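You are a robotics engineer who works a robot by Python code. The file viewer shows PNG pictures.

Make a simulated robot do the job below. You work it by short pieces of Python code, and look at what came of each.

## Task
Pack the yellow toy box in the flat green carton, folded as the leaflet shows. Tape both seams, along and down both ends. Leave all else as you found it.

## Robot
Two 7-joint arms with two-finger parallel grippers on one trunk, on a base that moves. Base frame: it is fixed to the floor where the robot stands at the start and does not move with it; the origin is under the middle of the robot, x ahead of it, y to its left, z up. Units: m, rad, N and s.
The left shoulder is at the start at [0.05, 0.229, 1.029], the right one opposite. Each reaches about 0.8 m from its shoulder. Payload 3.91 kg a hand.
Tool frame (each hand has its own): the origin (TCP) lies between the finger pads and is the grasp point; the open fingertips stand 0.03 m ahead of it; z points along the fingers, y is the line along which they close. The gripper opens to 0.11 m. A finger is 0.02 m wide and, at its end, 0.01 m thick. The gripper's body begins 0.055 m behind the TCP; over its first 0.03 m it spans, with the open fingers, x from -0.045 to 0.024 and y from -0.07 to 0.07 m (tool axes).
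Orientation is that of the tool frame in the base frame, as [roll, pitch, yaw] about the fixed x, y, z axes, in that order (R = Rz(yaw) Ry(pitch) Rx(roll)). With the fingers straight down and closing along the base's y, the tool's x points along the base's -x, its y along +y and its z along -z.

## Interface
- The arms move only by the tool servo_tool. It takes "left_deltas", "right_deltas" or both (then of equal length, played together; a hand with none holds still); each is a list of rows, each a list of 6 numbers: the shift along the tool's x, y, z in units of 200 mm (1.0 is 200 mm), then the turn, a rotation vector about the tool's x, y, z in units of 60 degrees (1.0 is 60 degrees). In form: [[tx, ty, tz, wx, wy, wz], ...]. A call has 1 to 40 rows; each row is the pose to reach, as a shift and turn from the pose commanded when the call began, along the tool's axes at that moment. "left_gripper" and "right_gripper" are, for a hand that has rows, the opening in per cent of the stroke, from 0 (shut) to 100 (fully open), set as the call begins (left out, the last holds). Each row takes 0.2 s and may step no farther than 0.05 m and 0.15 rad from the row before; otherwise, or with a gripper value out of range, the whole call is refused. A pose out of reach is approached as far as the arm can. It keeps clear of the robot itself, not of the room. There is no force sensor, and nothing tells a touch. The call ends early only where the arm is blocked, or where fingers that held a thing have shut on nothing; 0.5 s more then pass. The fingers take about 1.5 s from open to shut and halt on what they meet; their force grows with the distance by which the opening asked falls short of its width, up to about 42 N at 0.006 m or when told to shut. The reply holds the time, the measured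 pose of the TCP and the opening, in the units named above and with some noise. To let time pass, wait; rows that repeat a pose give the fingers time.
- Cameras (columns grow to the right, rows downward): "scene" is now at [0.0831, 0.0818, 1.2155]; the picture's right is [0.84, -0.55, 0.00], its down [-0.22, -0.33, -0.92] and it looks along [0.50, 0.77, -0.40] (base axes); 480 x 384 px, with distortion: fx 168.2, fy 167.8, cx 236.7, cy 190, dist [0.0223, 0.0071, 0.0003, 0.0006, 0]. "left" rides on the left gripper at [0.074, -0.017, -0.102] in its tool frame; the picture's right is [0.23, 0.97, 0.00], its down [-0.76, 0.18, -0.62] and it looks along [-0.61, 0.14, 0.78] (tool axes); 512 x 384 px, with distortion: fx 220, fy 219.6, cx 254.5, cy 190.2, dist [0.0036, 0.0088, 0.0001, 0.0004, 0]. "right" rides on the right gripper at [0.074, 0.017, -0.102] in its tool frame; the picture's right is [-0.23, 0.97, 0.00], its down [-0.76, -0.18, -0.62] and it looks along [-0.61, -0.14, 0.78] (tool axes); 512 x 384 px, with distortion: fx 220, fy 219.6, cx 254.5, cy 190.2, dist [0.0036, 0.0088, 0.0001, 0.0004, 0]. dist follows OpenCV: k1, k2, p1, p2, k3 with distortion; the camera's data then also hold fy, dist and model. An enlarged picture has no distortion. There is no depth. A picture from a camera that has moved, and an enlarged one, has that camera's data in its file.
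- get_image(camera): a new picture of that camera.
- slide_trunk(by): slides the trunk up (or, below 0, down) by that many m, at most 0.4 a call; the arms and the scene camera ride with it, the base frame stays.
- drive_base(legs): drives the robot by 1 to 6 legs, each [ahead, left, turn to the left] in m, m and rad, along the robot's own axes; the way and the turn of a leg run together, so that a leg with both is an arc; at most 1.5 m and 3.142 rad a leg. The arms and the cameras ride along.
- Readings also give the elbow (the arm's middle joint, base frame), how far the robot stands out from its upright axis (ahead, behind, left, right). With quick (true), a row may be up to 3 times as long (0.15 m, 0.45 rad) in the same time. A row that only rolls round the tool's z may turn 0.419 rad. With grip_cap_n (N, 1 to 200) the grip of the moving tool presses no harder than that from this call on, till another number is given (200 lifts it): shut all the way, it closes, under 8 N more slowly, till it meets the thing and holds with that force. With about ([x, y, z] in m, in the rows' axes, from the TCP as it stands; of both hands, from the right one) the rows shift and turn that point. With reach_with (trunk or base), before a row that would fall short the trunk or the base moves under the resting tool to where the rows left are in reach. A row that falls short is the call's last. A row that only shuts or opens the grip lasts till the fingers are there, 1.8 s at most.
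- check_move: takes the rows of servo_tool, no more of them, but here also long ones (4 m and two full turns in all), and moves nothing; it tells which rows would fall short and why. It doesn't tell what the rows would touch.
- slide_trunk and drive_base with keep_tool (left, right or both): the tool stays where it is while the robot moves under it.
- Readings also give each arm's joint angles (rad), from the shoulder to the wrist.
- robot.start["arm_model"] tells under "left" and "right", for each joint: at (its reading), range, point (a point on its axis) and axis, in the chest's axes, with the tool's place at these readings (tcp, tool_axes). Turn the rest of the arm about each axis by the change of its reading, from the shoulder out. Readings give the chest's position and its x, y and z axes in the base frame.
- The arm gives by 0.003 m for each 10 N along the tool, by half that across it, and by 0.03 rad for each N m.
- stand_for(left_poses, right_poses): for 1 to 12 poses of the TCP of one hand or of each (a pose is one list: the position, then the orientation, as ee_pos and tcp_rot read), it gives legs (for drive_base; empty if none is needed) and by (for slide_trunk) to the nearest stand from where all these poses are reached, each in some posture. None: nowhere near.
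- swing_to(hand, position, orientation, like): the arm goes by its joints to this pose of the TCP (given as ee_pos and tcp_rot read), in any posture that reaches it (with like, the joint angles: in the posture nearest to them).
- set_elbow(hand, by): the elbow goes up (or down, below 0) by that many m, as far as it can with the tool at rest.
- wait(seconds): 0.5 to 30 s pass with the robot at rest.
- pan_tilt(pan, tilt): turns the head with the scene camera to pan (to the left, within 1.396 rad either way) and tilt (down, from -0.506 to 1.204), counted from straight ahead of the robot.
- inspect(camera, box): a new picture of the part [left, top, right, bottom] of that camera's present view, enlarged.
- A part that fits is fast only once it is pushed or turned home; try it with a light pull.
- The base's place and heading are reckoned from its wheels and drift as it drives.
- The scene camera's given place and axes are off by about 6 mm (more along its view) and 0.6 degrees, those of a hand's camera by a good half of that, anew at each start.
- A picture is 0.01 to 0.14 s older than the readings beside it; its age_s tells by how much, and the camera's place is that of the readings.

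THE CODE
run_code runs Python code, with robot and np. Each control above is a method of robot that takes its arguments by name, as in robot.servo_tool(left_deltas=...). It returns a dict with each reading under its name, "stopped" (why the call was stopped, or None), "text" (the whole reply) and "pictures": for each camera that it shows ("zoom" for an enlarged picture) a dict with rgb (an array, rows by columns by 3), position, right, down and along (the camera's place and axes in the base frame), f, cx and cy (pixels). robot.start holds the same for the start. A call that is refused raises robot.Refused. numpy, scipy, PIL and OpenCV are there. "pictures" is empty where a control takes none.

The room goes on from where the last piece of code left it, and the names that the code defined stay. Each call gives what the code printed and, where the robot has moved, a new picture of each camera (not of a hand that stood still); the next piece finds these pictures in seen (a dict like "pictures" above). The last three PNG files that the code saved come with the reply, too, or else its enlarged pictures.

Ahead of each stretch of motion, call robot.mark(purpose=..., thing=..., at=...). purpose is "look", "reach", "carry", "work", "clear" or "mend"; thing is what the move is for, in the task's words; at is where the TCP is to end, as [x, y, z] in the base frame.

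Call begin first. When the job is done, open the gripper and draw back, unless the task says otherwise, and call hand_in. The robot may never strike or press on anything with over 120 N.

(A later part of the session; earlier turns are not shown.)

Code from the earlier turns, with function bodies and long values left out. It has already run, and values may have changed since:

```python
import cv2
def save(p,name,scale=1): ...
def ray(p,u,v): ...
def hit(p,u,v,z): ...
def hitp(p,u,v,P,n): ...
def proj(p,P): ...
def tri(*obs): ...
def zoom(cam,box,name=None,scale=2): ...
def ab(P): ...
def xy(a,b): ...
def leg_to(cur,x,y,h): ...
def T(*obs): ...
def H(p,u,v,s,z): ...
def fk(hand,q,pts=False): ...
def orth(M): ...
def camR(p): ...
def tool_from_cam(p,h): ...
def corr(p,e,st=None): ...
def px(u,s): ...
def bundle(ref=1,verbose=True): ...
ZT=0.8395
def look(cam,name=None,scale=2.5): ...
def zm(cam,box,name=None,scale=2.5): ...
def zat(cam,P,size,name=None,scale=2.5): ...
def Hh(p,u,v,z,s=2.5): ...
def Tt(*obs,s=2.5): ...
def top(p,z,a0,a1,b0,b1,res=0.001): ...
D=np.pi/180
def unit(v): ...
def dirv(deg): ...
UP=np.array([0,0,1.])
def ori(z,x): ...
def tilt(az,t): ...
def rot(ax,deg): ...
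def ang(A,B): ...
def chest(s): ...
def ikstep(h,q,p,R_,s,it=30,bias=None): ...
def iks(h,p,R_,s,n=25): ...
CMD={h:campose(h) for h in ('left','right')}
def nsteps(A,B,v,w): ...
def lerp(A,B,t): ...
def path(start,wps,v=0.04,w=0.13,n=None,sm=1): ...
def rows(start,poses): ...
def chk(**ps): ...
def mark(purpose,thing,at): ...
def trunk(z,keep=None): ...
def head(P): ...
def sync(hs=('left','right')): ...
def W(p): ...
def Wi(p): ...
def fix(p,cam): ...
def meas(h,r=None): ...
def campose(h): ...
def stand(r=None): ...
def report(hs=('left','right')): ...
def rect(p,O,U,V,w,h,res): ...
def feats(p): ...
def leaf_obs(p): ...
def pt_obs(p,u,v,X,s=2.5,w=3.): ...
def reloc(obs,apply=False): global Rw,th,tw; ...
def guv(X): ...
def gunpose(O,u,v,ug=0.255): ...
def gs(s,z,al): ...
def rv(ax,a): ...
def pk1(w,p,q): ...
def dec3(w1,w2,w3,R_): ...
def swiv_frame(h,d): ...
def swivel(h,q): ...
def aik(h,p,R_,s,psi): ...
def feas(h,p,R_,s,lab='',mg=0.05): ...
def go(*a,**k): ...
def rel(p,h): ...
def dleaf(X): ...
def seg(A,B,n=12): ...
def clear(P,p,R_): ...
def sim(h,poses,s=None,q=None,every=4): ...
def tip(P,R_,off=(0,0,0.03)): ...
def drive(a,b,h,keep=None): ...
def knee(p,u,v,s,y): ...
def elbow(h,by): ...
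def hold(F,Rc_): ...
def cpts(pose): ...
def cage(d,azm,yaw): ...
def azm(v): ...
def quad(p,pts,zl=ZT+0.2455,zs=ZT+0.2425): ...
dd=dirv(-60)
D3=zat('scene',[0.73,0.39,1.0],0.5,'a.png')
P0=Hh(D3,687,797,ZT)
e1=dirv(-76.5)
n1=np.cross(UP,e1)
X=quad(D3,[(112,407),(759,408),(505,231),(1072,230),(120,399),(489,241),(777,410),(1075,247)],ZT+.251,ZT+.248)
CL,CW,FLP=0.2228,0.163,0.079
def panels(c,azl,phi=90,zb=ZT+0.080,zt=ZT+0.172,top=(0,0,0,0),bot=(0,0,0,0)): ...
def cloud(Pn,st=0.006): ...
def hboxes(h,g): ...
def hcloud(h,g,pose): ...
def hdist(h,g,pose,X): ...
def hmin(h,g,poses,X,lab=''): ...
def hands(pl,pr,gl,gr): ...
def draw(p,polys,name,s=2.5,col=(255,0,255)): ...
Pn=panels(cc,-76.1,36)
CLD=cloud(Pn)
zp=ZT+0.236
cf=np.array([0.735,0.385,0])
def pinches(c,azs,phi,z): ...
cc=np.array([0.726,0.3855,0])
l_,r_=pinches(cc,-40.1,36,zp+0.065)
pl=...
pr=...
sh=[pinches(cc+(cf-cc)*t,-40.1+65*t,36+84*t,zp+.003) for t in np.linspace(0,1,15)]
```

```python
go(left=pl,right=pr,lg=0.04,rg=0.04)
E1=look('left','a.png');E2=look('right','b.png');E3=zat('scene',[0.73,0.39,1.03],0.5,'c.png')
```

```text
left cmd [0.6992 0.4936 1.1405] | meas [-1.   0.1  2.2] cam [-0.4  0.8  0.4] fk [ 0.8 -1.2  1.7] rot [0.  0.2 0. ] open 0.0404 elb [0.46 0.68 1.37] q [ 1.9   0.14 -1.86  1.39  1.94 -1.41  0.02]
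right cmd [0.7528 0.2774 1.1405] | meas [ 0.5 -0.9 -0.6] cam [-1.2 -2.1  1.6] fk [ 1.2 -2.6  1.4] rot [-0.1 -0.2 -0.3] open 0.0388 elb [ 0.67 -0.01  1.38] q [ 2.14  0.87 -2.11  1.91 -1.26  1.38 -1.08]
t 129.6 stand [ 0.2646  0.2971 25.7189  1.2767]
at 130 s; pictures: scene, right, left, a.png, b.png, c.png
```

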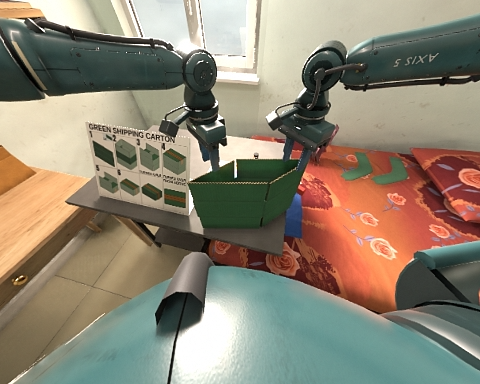

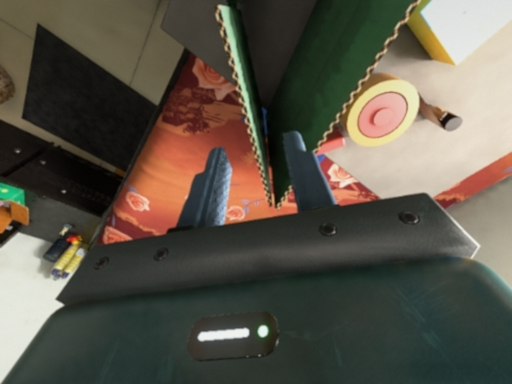

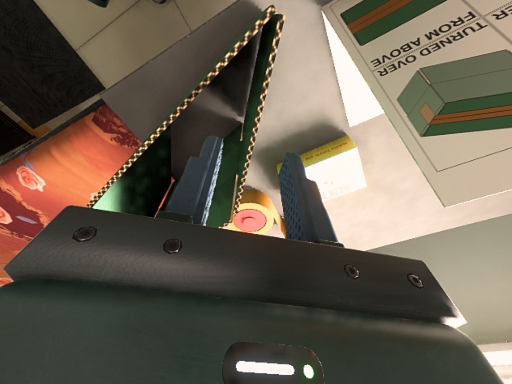

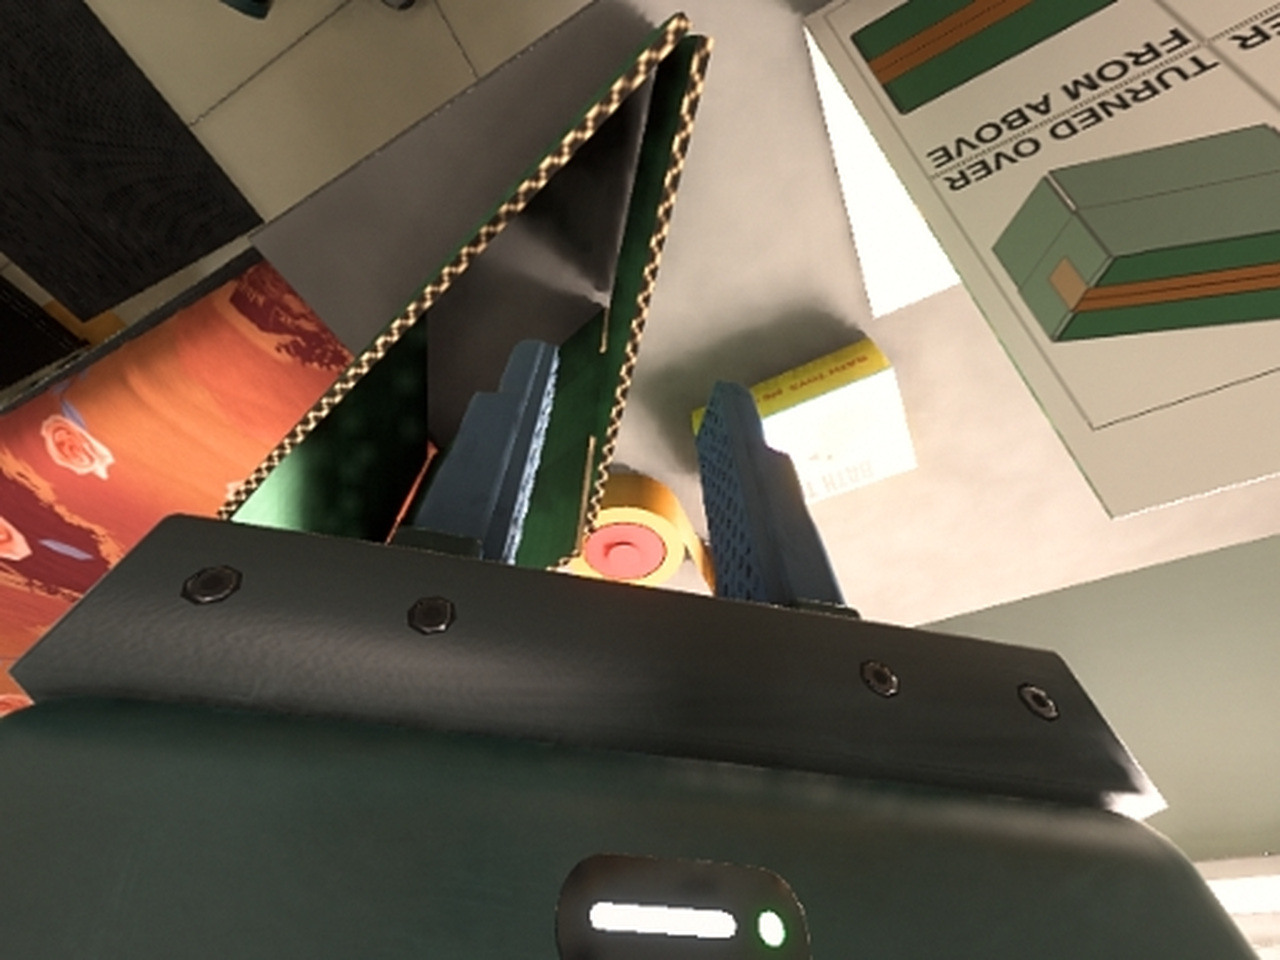

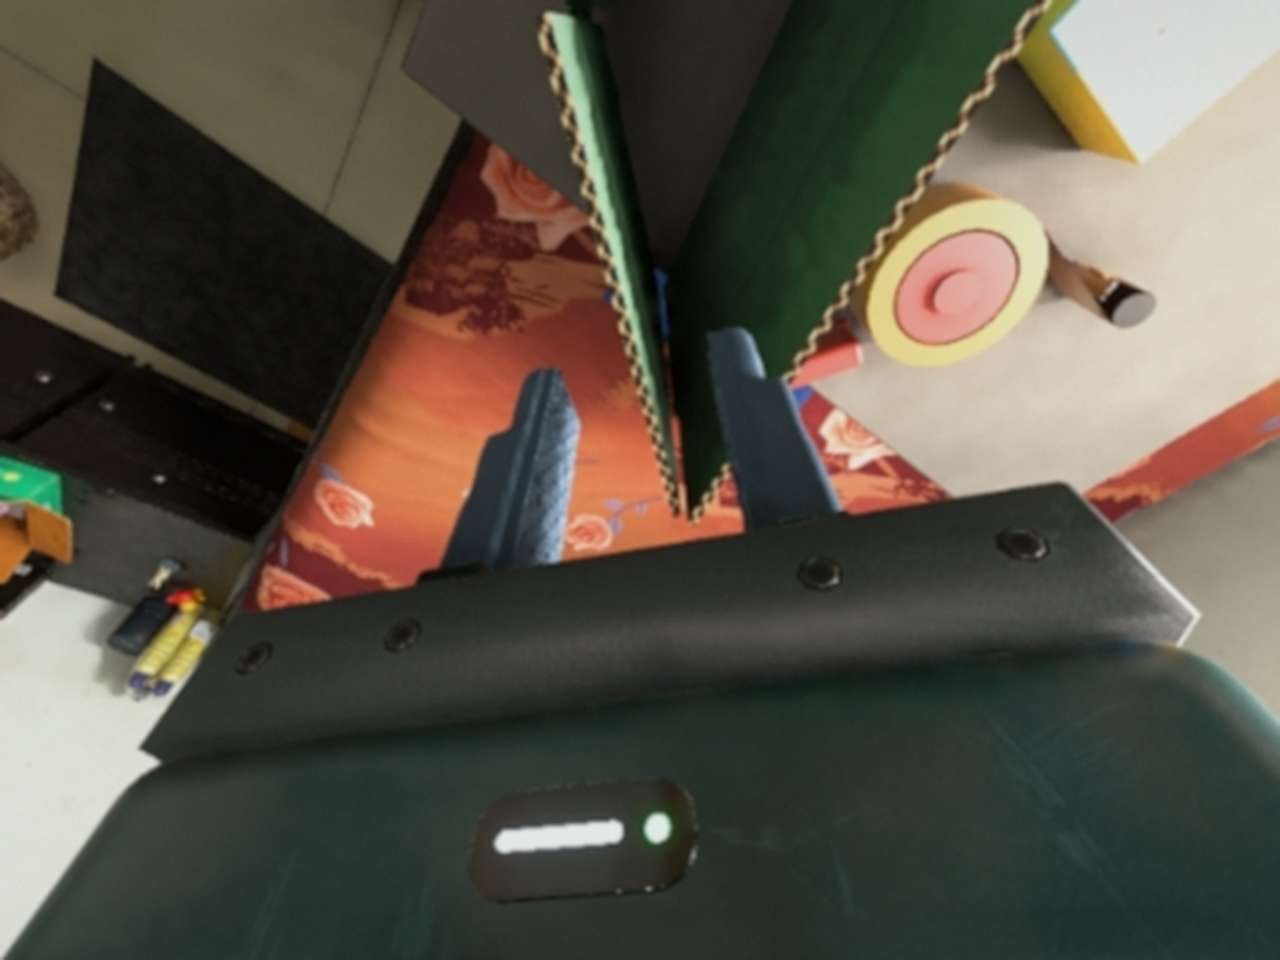

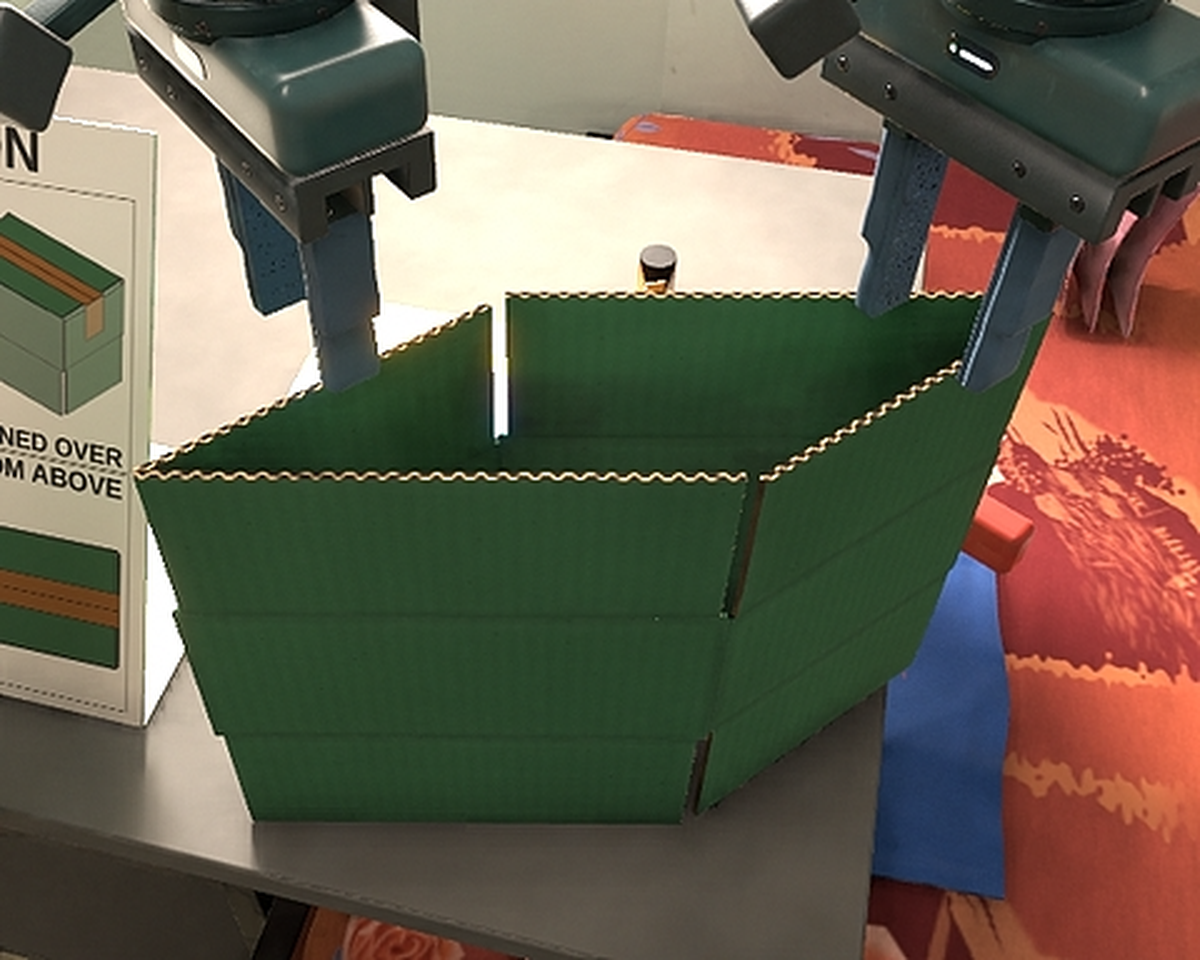

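```python
print(Tt((E1,703,38),(E3,146,465)),Tt((E1,682,15),(E3,136,474)),Tt((E2,543,14),(E3,762,479)),Tt((E1,588,535),(E3,491,305)))
zs=ZT+0.250
a_,b_=Hh(E1,703,38,zs),Hh(E1,588,535,zs); c_,d_=Hh(E2,543,14,zs),Hh(E2,679,517,zs)
ml,mr=(a_+b_)/2,(c_+d_)/2; print(ml,mr,np.linalg.norm(ml-mr),azm(b_-a_),azm(d_-c_),azm(mr-ml),np.linalg.norm(b_-a_),np.linalg.norm(d_-c_))
cc=(ml+mr)/2; as0=(azm(b_-a_)+azm(d_-c_))/2; ph0=as0-azm(mr-ml); assert abs(ph0-36)<3 and abs(np.linalg.norm(ml-mr)-CL)<.005
l_,r_=pinches(cc,as0,ph0,zp)
go(left=path(CMD['left'],[l_],n=4),right=path(CMD['right'],[r_],n=4),quiet=True)
go(left=[l_],right=[r_],lg=0,rg=0,cap=10)
cf=np.array([0.735,0.385,0])
sh=[pinches(cc+(cf-cc)*t,as0+(27-as0)*t,ph0+(122-ph0)*t,zp+.004) for t in np.linspace(0,1,16)]
sh+=[sh[-1]]+[pinches(cf,27-10*t,122-32*t,zp+.004*(t<1)) for t in np.linspace(0,1,7)[1:]]
mark('work','green carton',sh[-1][1][0])
go(left=[x[0] for x in sh],right=[x[1] for x in sh])
go(left=[CMD['left']],right=[CMD['right']],lg=0.02,rg=0.02,quiet=True)
E3=zat('scene',[0.73,0.39,1.03],0.5,'c.png')
```

```text
(array([0.6396, 0.5408, 1.0926]), 0.0017) (array([0.6334, 0.5394, 1.0952]), 0.0002) (array([0.6882, 0.326 , 1.0916]), 0.0007) (array([0.7584, 0.4448, 1.0885]), 0.0008)
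[0.6977 0.4942 1.0895] [0.7477 0.2757 1.0895] 0.2241668293169925 -39.3173563749672 -39.660884583478214 -77.10723770239917 0.15230475614635366 0.15513212455771283
left cmd [0.6978 0.4935 1.0755] | meas [-0.1 -0.4 -0.7] cam [-0.7  0.1 -2. ] fk [ 0.9 -1.3 -1.2] rot [-0.1  0.1  0.4] open 0.003 elb [0.47 0.68 1.34] q [ 1.81  0.13 -1.93  1.41  1.86 -1.3   0.07]
right cmd [0.7476 0.2763 1.0755] | meas [0.7 0.4 1.3] cam [-0.7  0.   0.2] fk [ 1.7 -1.6  0.7] rot [ 0.2 -0.2 -0. ] open 0.0031 elb [ 0.68 -0.    1.36] q [ 2.01  0.87 -2.16  1.95 -1.39  1.25 -1.04]
t 133.5 stand [ 0.2646  0.2971 25.7189  1.2752]
left cmd [0.7024 0.4915 1.0755] | meas [-2.3  0.1  1.5] cam [-1.9  0.1  0.9] fk [-0.9 -1.5  0.8] rot [-0.3 -0.1  0.2] open 0.003 elb [0.47 0.67 1.36] q [ 1.87  0.1  -2.02  1.4   1.96 -1.23  1.02]
right cmd [0.7676 0.2785 1.0755] | meas [-0.4 -0.2  0.7] cam [-1.6 -0.3  0.4] fk [ 1.5 -2.5  0.9] rot [ 0.3  0.2 -0.1] open 0.0031 elb [0.69 0.   1.35] q [ 1.97  0.86 -2.11  1.86 -1.38  1.28 -2.09]
t 138.5 stand [ 0.2646  0.2971 25.7189  1.2756]
at 139 s; pictures: scene, right, left, c.png
```

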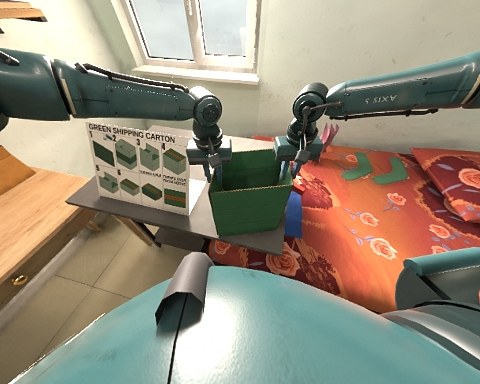

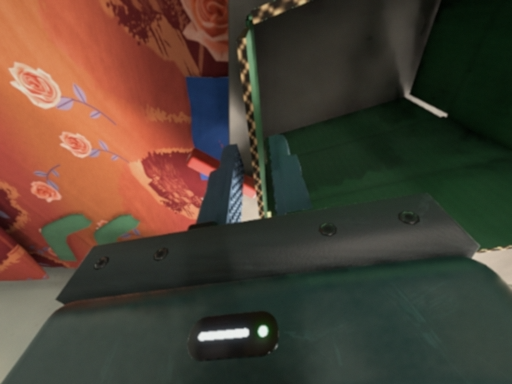

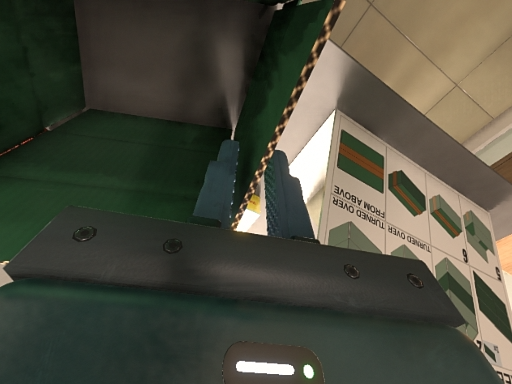

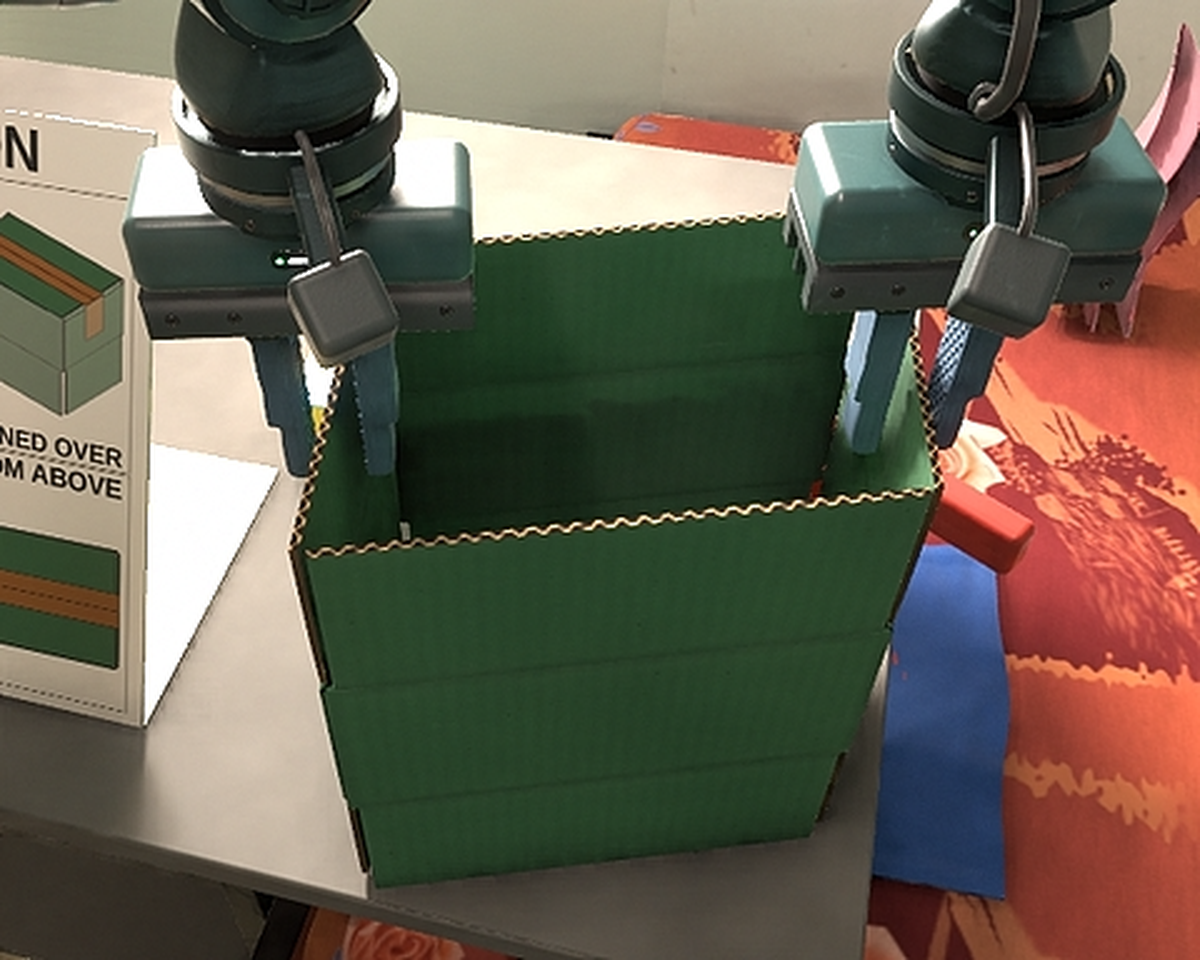

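```python
E1=look('left','a.png');E2=look('right','b.png')
zl=ZT+.2535
a_,b_=Hh(E3,307,555,zl),Hh(E3,938,489,zl); f1,f2=Hh(E3,478,241,zl),Hh(E3,783,216,zl); print(a_,b_,azm(b_-a_),np.linalg.norm(b_-a_),azm(f2-f1),(f1-a_)@np.cross(UP,unit(b_-a_)))
c_,d_=Hh(E3,295,545,zs),Hh(E3,340,368,zs); print(c_,azm(d_-c_)); c2_,d_=Hh(E3,940,483,zs),Hh(E3,914,333,zs); print(c2_,azm(d_-c2_),np.linalg.norm(c2_-c_))
print(Hh(E3,377,887,ZT),Hh(E3,810,835,ZT))
print(azm(Hh(E1,233.5*2.5,229*2.5,zs)-Hh(E1,341*2.5,0,zs)),azm(Hh(E2,263*2.5,215*2.5,zs)-Hh(E2,243*2.5,45*2.5,zs)))
```

```text
[0.6155 0.4689 1.093 ] [0.697  0.2673 1.093 ] -67.99612555501989 0.21751427933688006 -68.49500567500574 0.16084799378962317
[0.6213 0.4759 1.0895] 9.73255979531549
[0.7036 0.266  1.0895] 9.675900754813627 0.22542003569716282
[0.6153 0.4683 0.8395] [0.6949 0.2689 0.8395]
9.938966984657553 9.798691052286095
at 139 s; pictures: a.png, b.png
```

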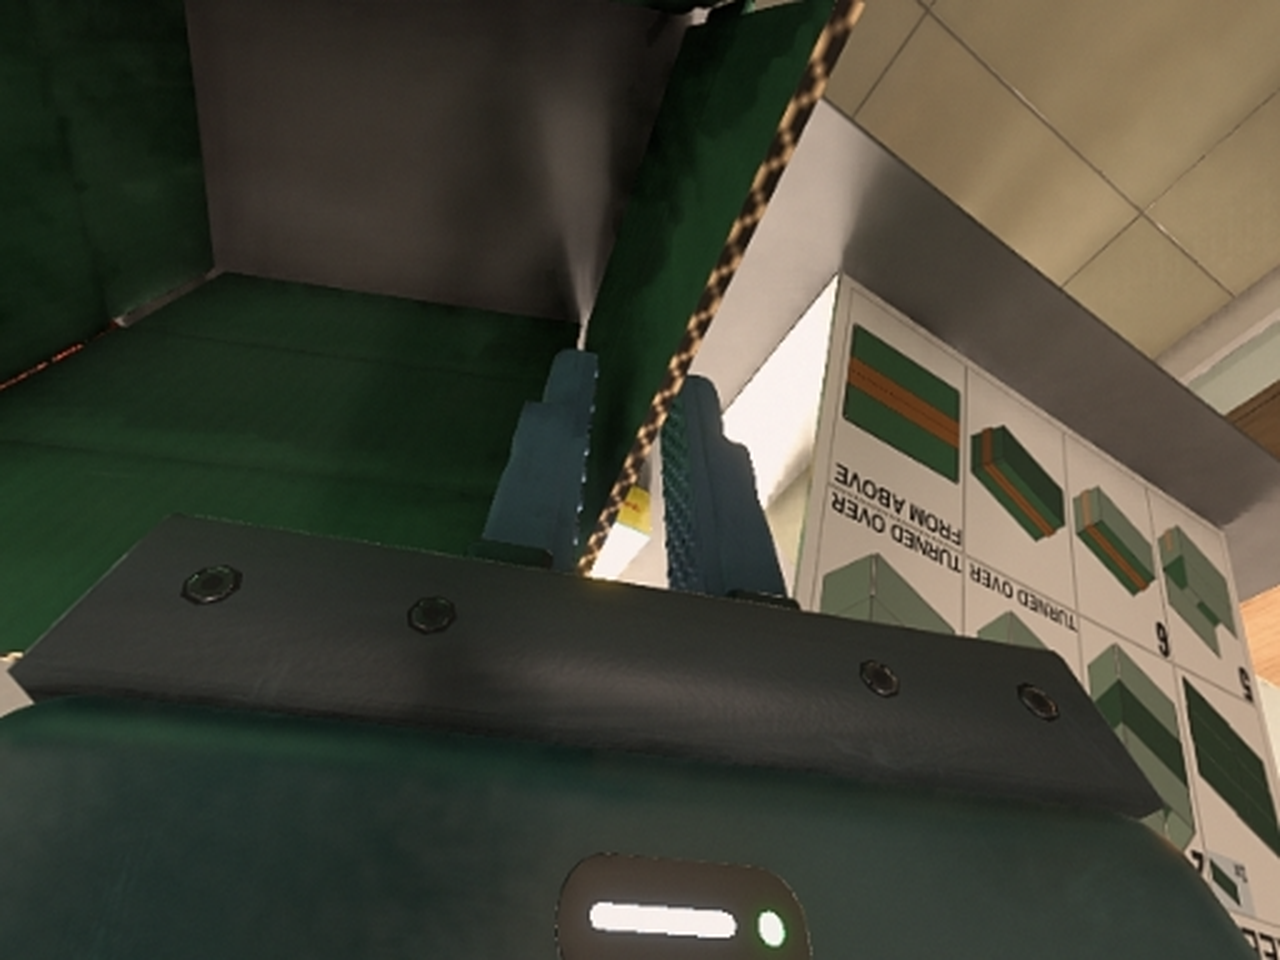

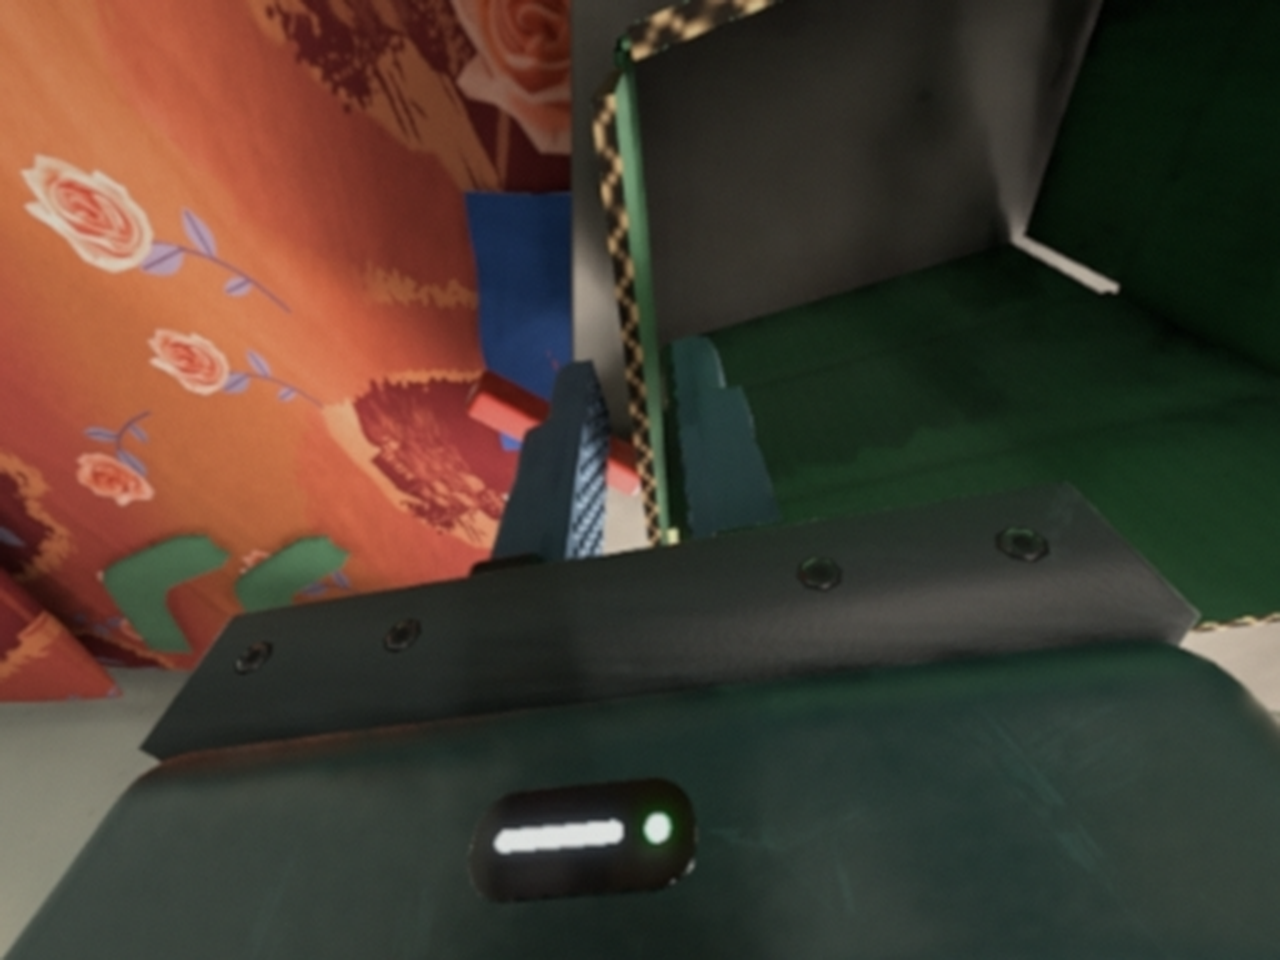

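```python
CL=0.2235
cc=np.array([0.7378,0.384,0]); l_,r_=pinches(cc,9.8,78.2,zp)
mark('work','green carton',r_[0])
go(left=path(CMD['left'],[l_],n=2),right=path(CMD['right'],[r_],n=2),quiet=True)
go(left=[l_],right=[r_],lg=0,rg=0,quiet=True)
cf=np.array([0.738,0.386,0])
sh=[pinches(cc+(cf-cc)*t,9.8+(38-9.8)*t,78.2+(142-78.2)*t,zp+.004) for t in np.linspace(0,1,11)]
sh+=[sh[-1]]+[pinches(cf,38-21*t,142-52*t,zp+.004*(t<1)) for t in np.linspace(0,1,9)[1:]]
go(left=[x[0] for x in sh],right=[x[1] for x in sh])
go(left=[CMD['left']],right=[CMD['right']],lg=0.02,rg=0.02,quiet=True)
E3=zat('scene',[0.73,0.39,1.03],0.5,'c.png')
```

```text
left cmd [0.7053 0.4929 1.0755] | meas [-1.7  1.7  1.1] cam [-0.1  1.4 -0.3] fk [ 0.4 -0.2  0.7] rot [-0.3 -0.3  0.4] open 0.0036 elb [0.47 0.67 1.36] q [ 1.86  0.09 -2.02  1.38  1.96 -1.23  1.01]
right cmd [0.7707 0.2791 1.0755] | meas [-0.9 -0.6  1.7] cam [-2.2 -0.2  0.5] fk [ 0.8 -1.7  1.3] rot [0.4 0.2 0.1] open 0.003 elb [0.69 0.   1.35] q [ 1.96  0.86 -2.11  1.86 -1.38  1.27 -2.09]
t 146.6 stand [ 0.2646  0.2971 25.7189  1.2763]
at 147 s; pictures: scene, left, c.png
```

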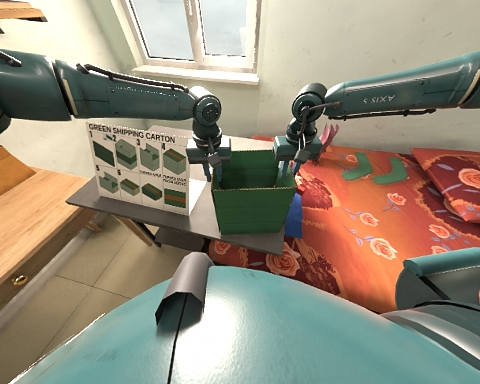

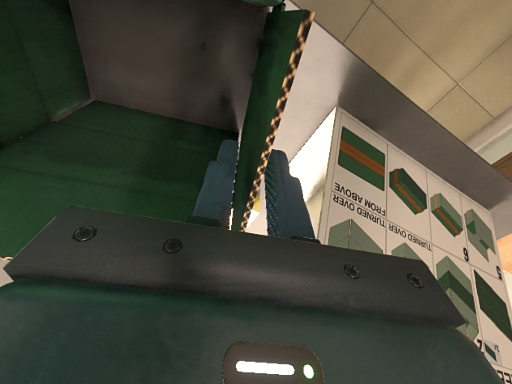

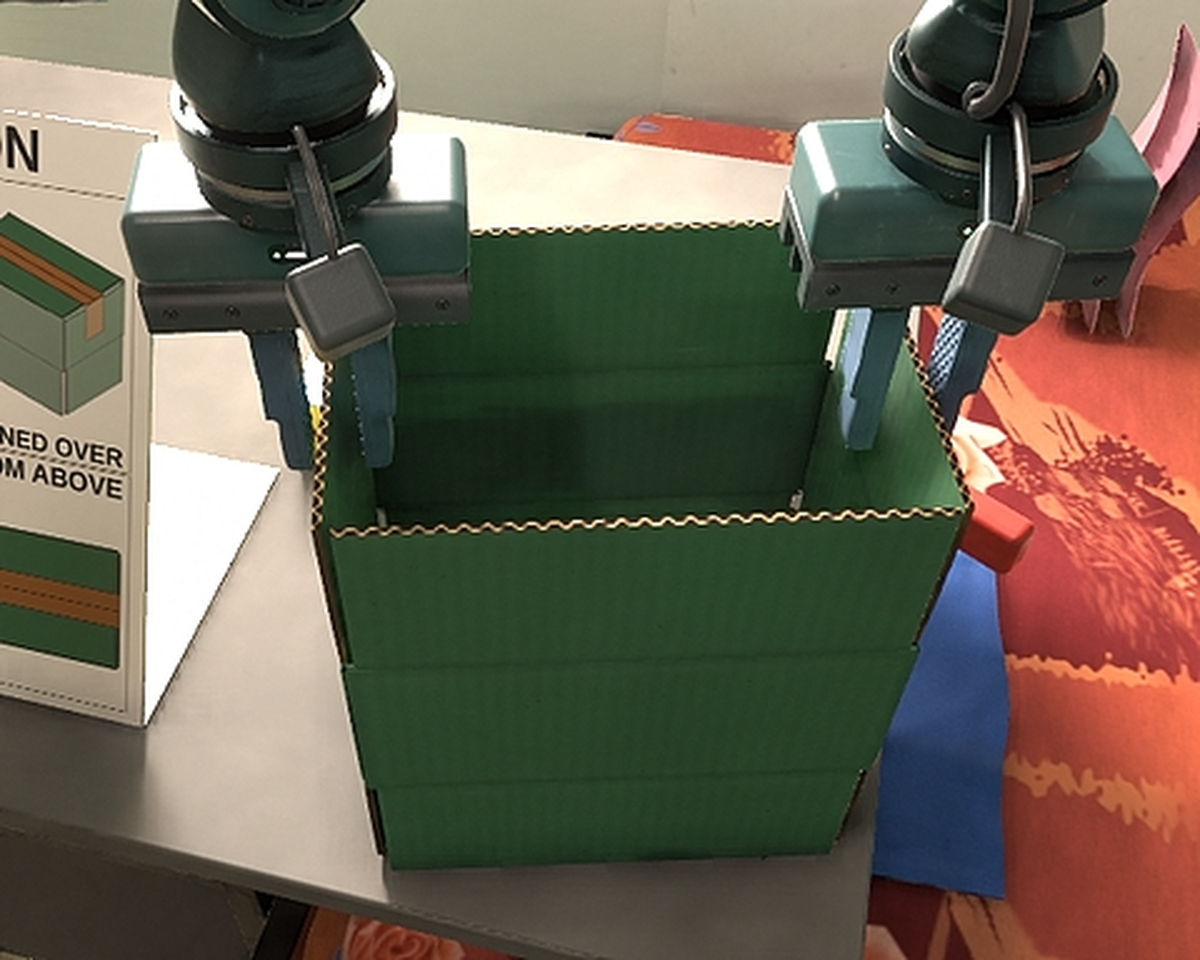

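```python
a_,b_=Hh(E3,331,534,zl),Hh(E3,964,511,zl); f1,f2=Hh(E3,472,234,zl),Hh(E3,780,224,zl); ww=(f1-a_)@np.cross(UP,unit(b_-a_)); print(a_,b_,azm(b_-a_),np.linalg.norm(b_-a_),azm(f2-f1),ww)
c_,d_=Hh(E3,316,528,zs),Hh(E3,329,365,zs); print(c_,azm(d_-c_)); c2_,d_=Hh(E3,970,507,zs),Hh(E3,909,337,zs); print(c2_,azm(d_-c2_),np.linalg.norm(c2_-c_))
print(Hh(E3,392,870,ZT),Hh(E3,831,853,ZT))
def setbox(c,azl):
    global BC,BAZ,BX,BY,BR
    BC=np.array([c[0],c[1],0.]);BAZ=azl;BX=dirv(azl);BY=dirv(azl+90);BR=np.stack([BX,BY,UP],1)   # x to the right end, y away from the robot
def B(x,y,z): return BC+BX*x+BY*y+UP*z
def Bi(X): return BR.T@(np.array(X)-BC)
setbox((a_+b_)/2+np.cross(UP,unit(b_-a_))*ww/2,azm(b_-a_)); print(BC,BAZ)
ZW=ZT+0.1735; ZS=ZW-0.003
def fork(sg,x,h,t,pit,g,zs_):
    "sg=-1 left, +1 right; (x,h): outer finger's outer tip edge, inward of and above the hinge"
    R_=rot(BY,sg*t)@rot(BX,-pit)@ori(-UP,-BY)
    return tip(B(sg*(CL/2-x),0,zs_+h),R_,(0,-sg*(g/2+.009),0.03))
def flapang(pose,sg,g,zs_):
    Y=np.array([pose[0]+pose[1]@[x,-sg*(g/2+y),z] for x in(-.01,.01) for y in (0,.009) for z in np.linspace(-.05,.03,41)]); Y=(Y-BC)@BR
    x=CL/2-sg*Y[:,0]; h=Y[:,2]-zs_; r_=np.hypot(x,h); m=r_<FLP
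    return max(0,(np.arctan2(x,h)+.0015/r_)[m].max()/D) if m.any() else 0
gF=0.045
def stroke(sg,dep): return path(CMD['left' if sg<0 else 'right'],[fork(sg,0.0,0.05,8,3,gF,ZS),fork(sg,0.035,0.04,22,8,gF,ZS),fork(sg,0.042,0.0,25,12,gF,ZS),fork(sg,0.036,-dep,22,12,gF,ZS)],n=14)
pl,pr=stroke(-1,.022),stroke(1,.022)
an=[flapang(p,-1,gF,ZS) for p in pl]; print(np.round(an),np.round([flapang(p,1,gF,ZS) for p in pr]))
cl_=lambda i:cloud(panels(BC,BAZ,90,zt=ZW,top=(0,an[i],0,an[i])))
hmin('left',gF,pl,cl_);hmin('right',gF,pr,cl_);hands(pl,pr,gF,gF)
sim('left',pl);sim('right',pr);
```

```text
[0.6261 0.4644 1.093 ] [0.6889 0.2581 1.093 ] -73.07134796385394 0.21558025623412583 -73.06907873920733 0.16309506949625316
[0.6301 0.4717 1.0895] 16.867803035623396
[0.6947 0.2554 1.0895] 16.854980974365 0.2257100090248029
[0.6252 0.464  0.8395] [0.6875 0.2577 0.8395]
[0.7355 0.385  0.    ] -73.07134796385394
[  0.   0.   7.  16.  22.  29.  35.  41.  47.  56.  71.  89. 108. 125.] [  0.   0.   7.  16.  22.  29.  35.  41.  47.  56.  71.  89. 108. 125.]
 left {'f+': (2, 12), 'f-': (18, 10), 'F+': (7, 1), 'F-': (27, 5), 'body': (32, 13), 'side': (10, 13), 'wrist': (22, 13), 'cam': (32, 13)}
 right {'f+': (18, 10), 'f-': (2, 12), 'F+': (27, 5), 'F-': (6, 1), 'body': (32, 13), 'side': (10, 13), 'wrist': (22, 13), 'cam': (32, 13)}
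hand-hand left {'f+': (78, 11), 'f-': (25, 11), 'F+': (86, 11), 'F-': (37, 11), 'body': (40, 12), 'side': (84, 12), 'wrist': (86, 13), 'cam': (88, 13)}
0 [0.707 0.485 1.081] q [ 1.86  0.09 -1.99  1.36  1.98 -1.23  0.99] psi 118 elb [0.48 0.67 1.36] wr [0.71 0.49 1.27] 
4 [0.715 0.46  1.093] q [ 1.8   0.11 -1.91  1.31  2.07 -1.22  0.91] psi 112 elb [0.48 0.67 1.34] wr [0.72 0.5  1.28] 
8 [0.722 0.444 1.087] q [ 1.71  0.13 -1.84  1.26  2.14 -1.19  0.81] psi 106 elb [0.48 0.68 1.32] wr [0.73 0.52 1.26] 
12 [0.725 0.44  1.04 ] q [ 1.59  0.09 -1.84  1.14  2.16 -1.19  0.7 ] psi 104 elb [0.49 0.67 1.28] wr [0.74 0.52 1.21] 
13 [0.725 0.442 1.027] q [ 1.58  0.07 -1.86  1.12  2.15 -1.19  0.7 ] psi 105 elb [0.49 0.66 1.27] wr [0.74 0.52 1.2 ] 
left leaflet clearance [0.303 0.103 0.09 ] [13 13 13]
0 [0.768 0.287 1.081] q [ 1.96  0.85 -2.09  1.84 -1.34  1.27 -2.1 ] psi 109 elb [0.69 0.   1.35] wr [0.77 0.28 1.27] 
4 [0.76  0.311 1.093] q [ 1.92  0.86 -2.02  1.8  -1.21  1.22 -2.19] psi 106 elb [0.69 0.   1.34] wr [0.79 0.28 1.28] 
8 [0.757 0.328 1.087] q [ 1.83  0.88 -1.96  1.74 -1.09  1.15 -2.31] psi 104 elb [ 0.69 -0.    1.32] wr [0.8  0.27 1.26] 
12 [0.758 0.334 1.04 ] q [ 1.71  0.84 -1.97  1.65 -1.04  1.11 -2.43] psi 106 elb [0.7  0.01 1.3 ] wr [0.82 0.27 1.21] 
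13 [0.758 0.332 1.027] q [ 1.69  0.83 -1.99  1.64 -1.06  1.1  -2.42] psi 107 elb [0.7  0.02 1.3 ] wr [0.82 0.28 1.2 ] 
right leaflet clearance [0.568 0.301 0.236] [13 13 13]
at 147 s; pictures: none, as the robot has not moved
```

```python
mark('work','short flaps of the carton',pr[-1][0])
up=lambda sg,p:p+[p[-1]]+path(p[-1],[fork(sg,0.042,0.014,25,12,gF,ZS)],n=3)
go(left=up(-1,pl),right=up(1,pr),lg=gF,rg=gF,cap=200)
E3=zat('scene',[0.73,0.39,1.03],0.5,'c.png');E1=look('left','a.png');E2=look('right','b.png')
```

```text
left cmd [0.7259 0.4381 1.0639] | meas [-1.   2.2  0.6] cam [-0.8  1.2 -0.6] fk [0.6 0.4 0.7] rot [0.1 0.  0.2] open 0.0452 elb [0.48 0.67 1.29] q [ 1.62  0.1  -1.81  1.16  2.17 -1.21  0.71]
right cmd [0.7571 0.3355 1.0639] | meas [ 0.1  0.3 -1.1] cam [-0.9 -0.6  0.7] fk [ 0.8 -2.2  0.4] rot [-0.1 -0.2 -0.3] open 0.0451 elb [0.69 0.   1.31] q [ 1.74  0.86 -1.95  1.66 -1.    1.14 -2.43]
t 152.0 stand [ 0.2645  0.297  25.7189  1.2768]
at 152 s; pictures: scene, right, left, c.png, a.png, b.png
```

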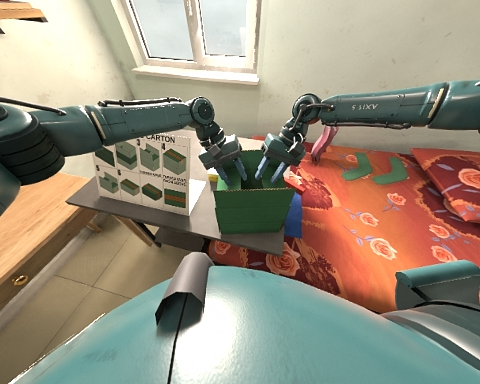

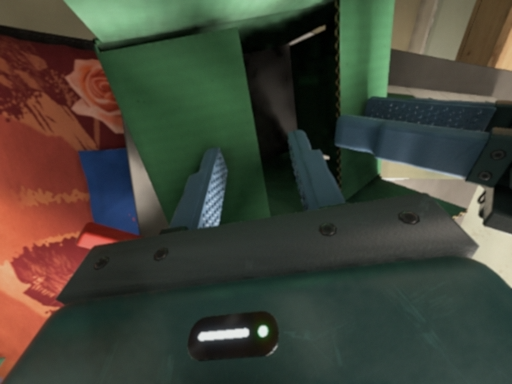

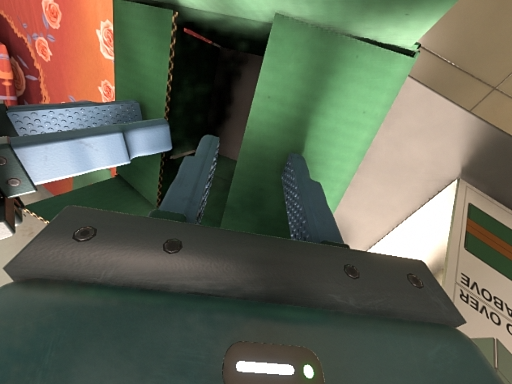

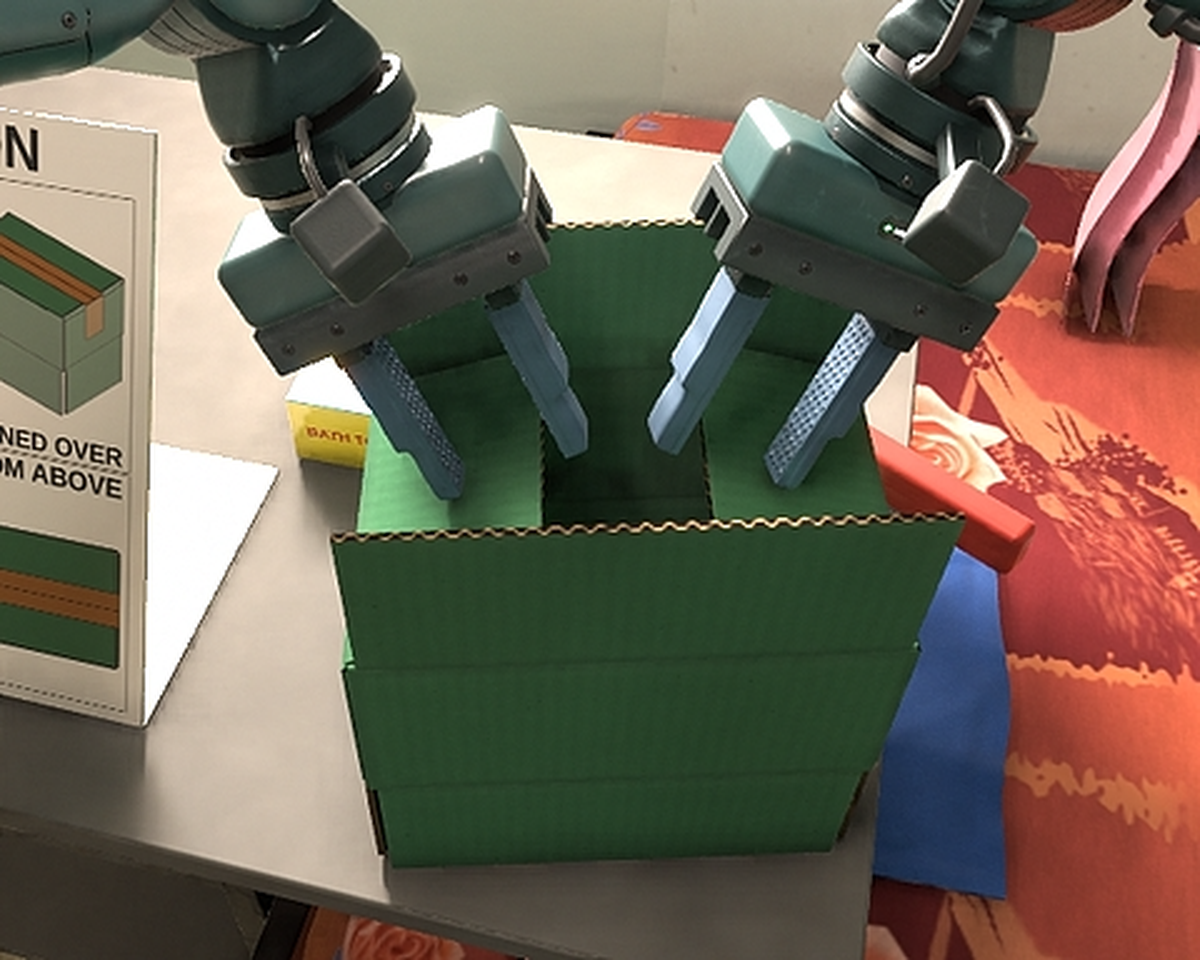

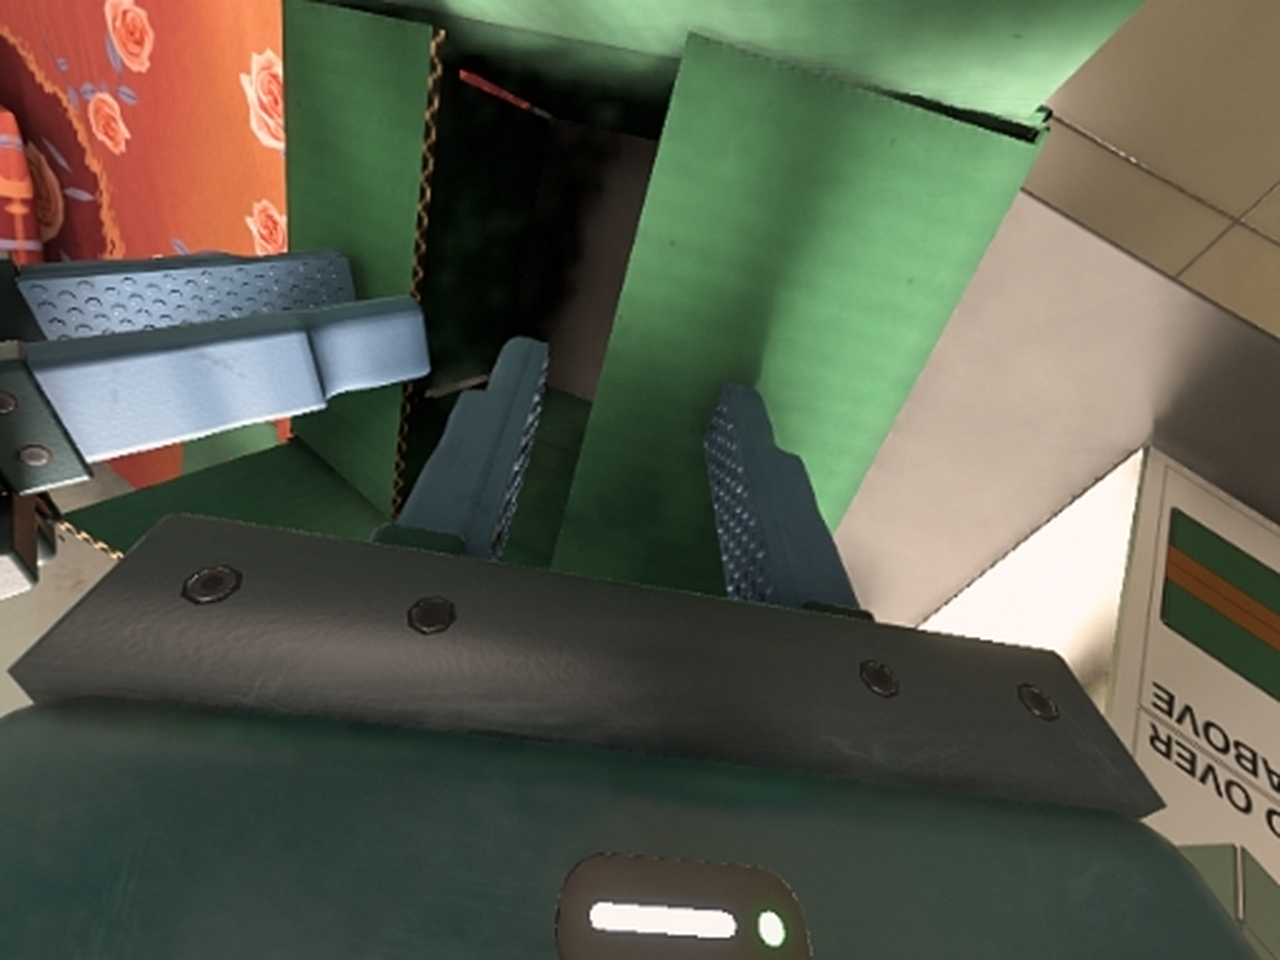

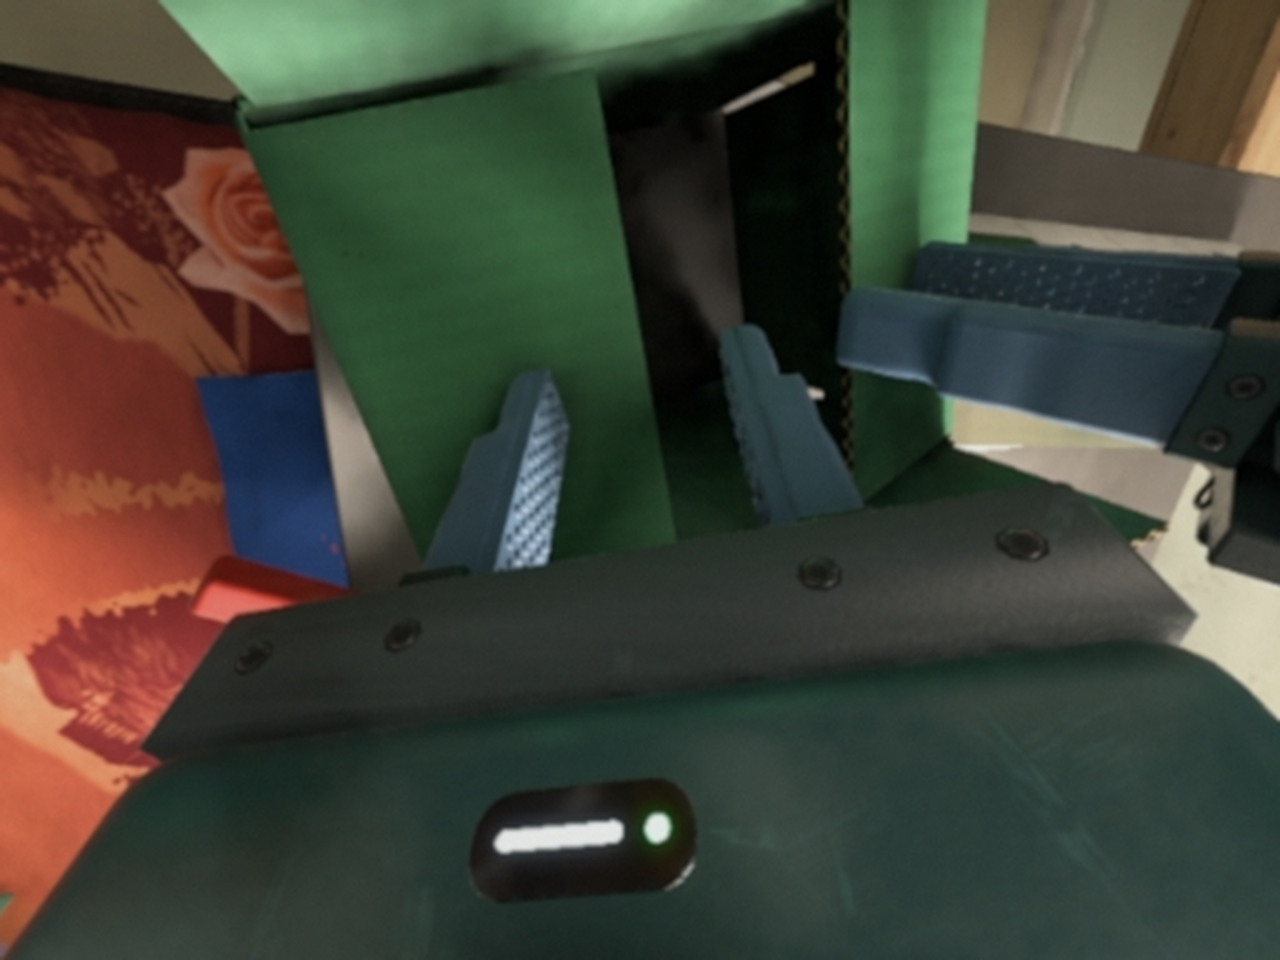

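```python
def Tb(*o): X,e=Tt(*o); return Bi(X)-[0,0,ZT],e
print('R tip near',Tb((E1,433,27),(E2,596,71)))
print('R tip far',Tb((E1,393,520),(E3,701,349)))
print('L hinge far',Tb((E2,950,440),(E3,380,378)))
def Hy(p,u,v,y): return Bi(hitp(p,px(u,2.5),px(v,2.5),B(0,y,0),BY))-[0,0,ZT]
def Hx(p,u,v,x): return Bi(hitp(p,px(u,2.5),px(v,2.5),B(x,0,0),BX))-[0,0,ZT]
def Hz(p,u,v,z): return Bi(Hh(p,u,v,z))-[0,0,ZT]
print('L near',Hy(E1,690,34,-.0765),Hy(E1,1033,142,-.0765)); print('R near',Hy(E2,596,71,-.0765),Hy(E2,250,129,-.0765))
print('L far',Hy(E3,420,372,.0765),Hy(E3,503,354,.0765),Hy(E2,950,440,.0765),Hy(E2,868,499,.0765)); print('R far',Hy(E3,812,364,.0765),Hy(E3,735,349,.0765),Hy(E1,292,440,.0765),Hy(E1,393,520,.0765))
```

```text
R tip near (array([ 0.0328, -0.0729,  0.1927]), 0.0001)
R tip far (array([0.048 , 0.0867, 0.1816]), 0.0013)
L hinge far (array([-0.1025,  0.0805,  0.1729]), 0.001)
L near [-0.0409 -0.0765  0.2082] [-0.11   -0.0765  0.1731]
R near [ 0.0258 -0.0765  0.1742] [ 0.1081 -0.0765  0.1806]
L far [-0.0835  0.0765  0.1807] [-0.0451  0.0765  0.19  ] [-0.0972  0.0765  0.1766] [-0.041   0.0765  0.1899]
R far [0.0986 0.0765 0.1773] [0.0613 0.0765 0.1883] [0.109  0.0765 0.1766] [0.037  0.0765 0.1949]
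at 152 s; pictures: none, as the robot has not moved
```

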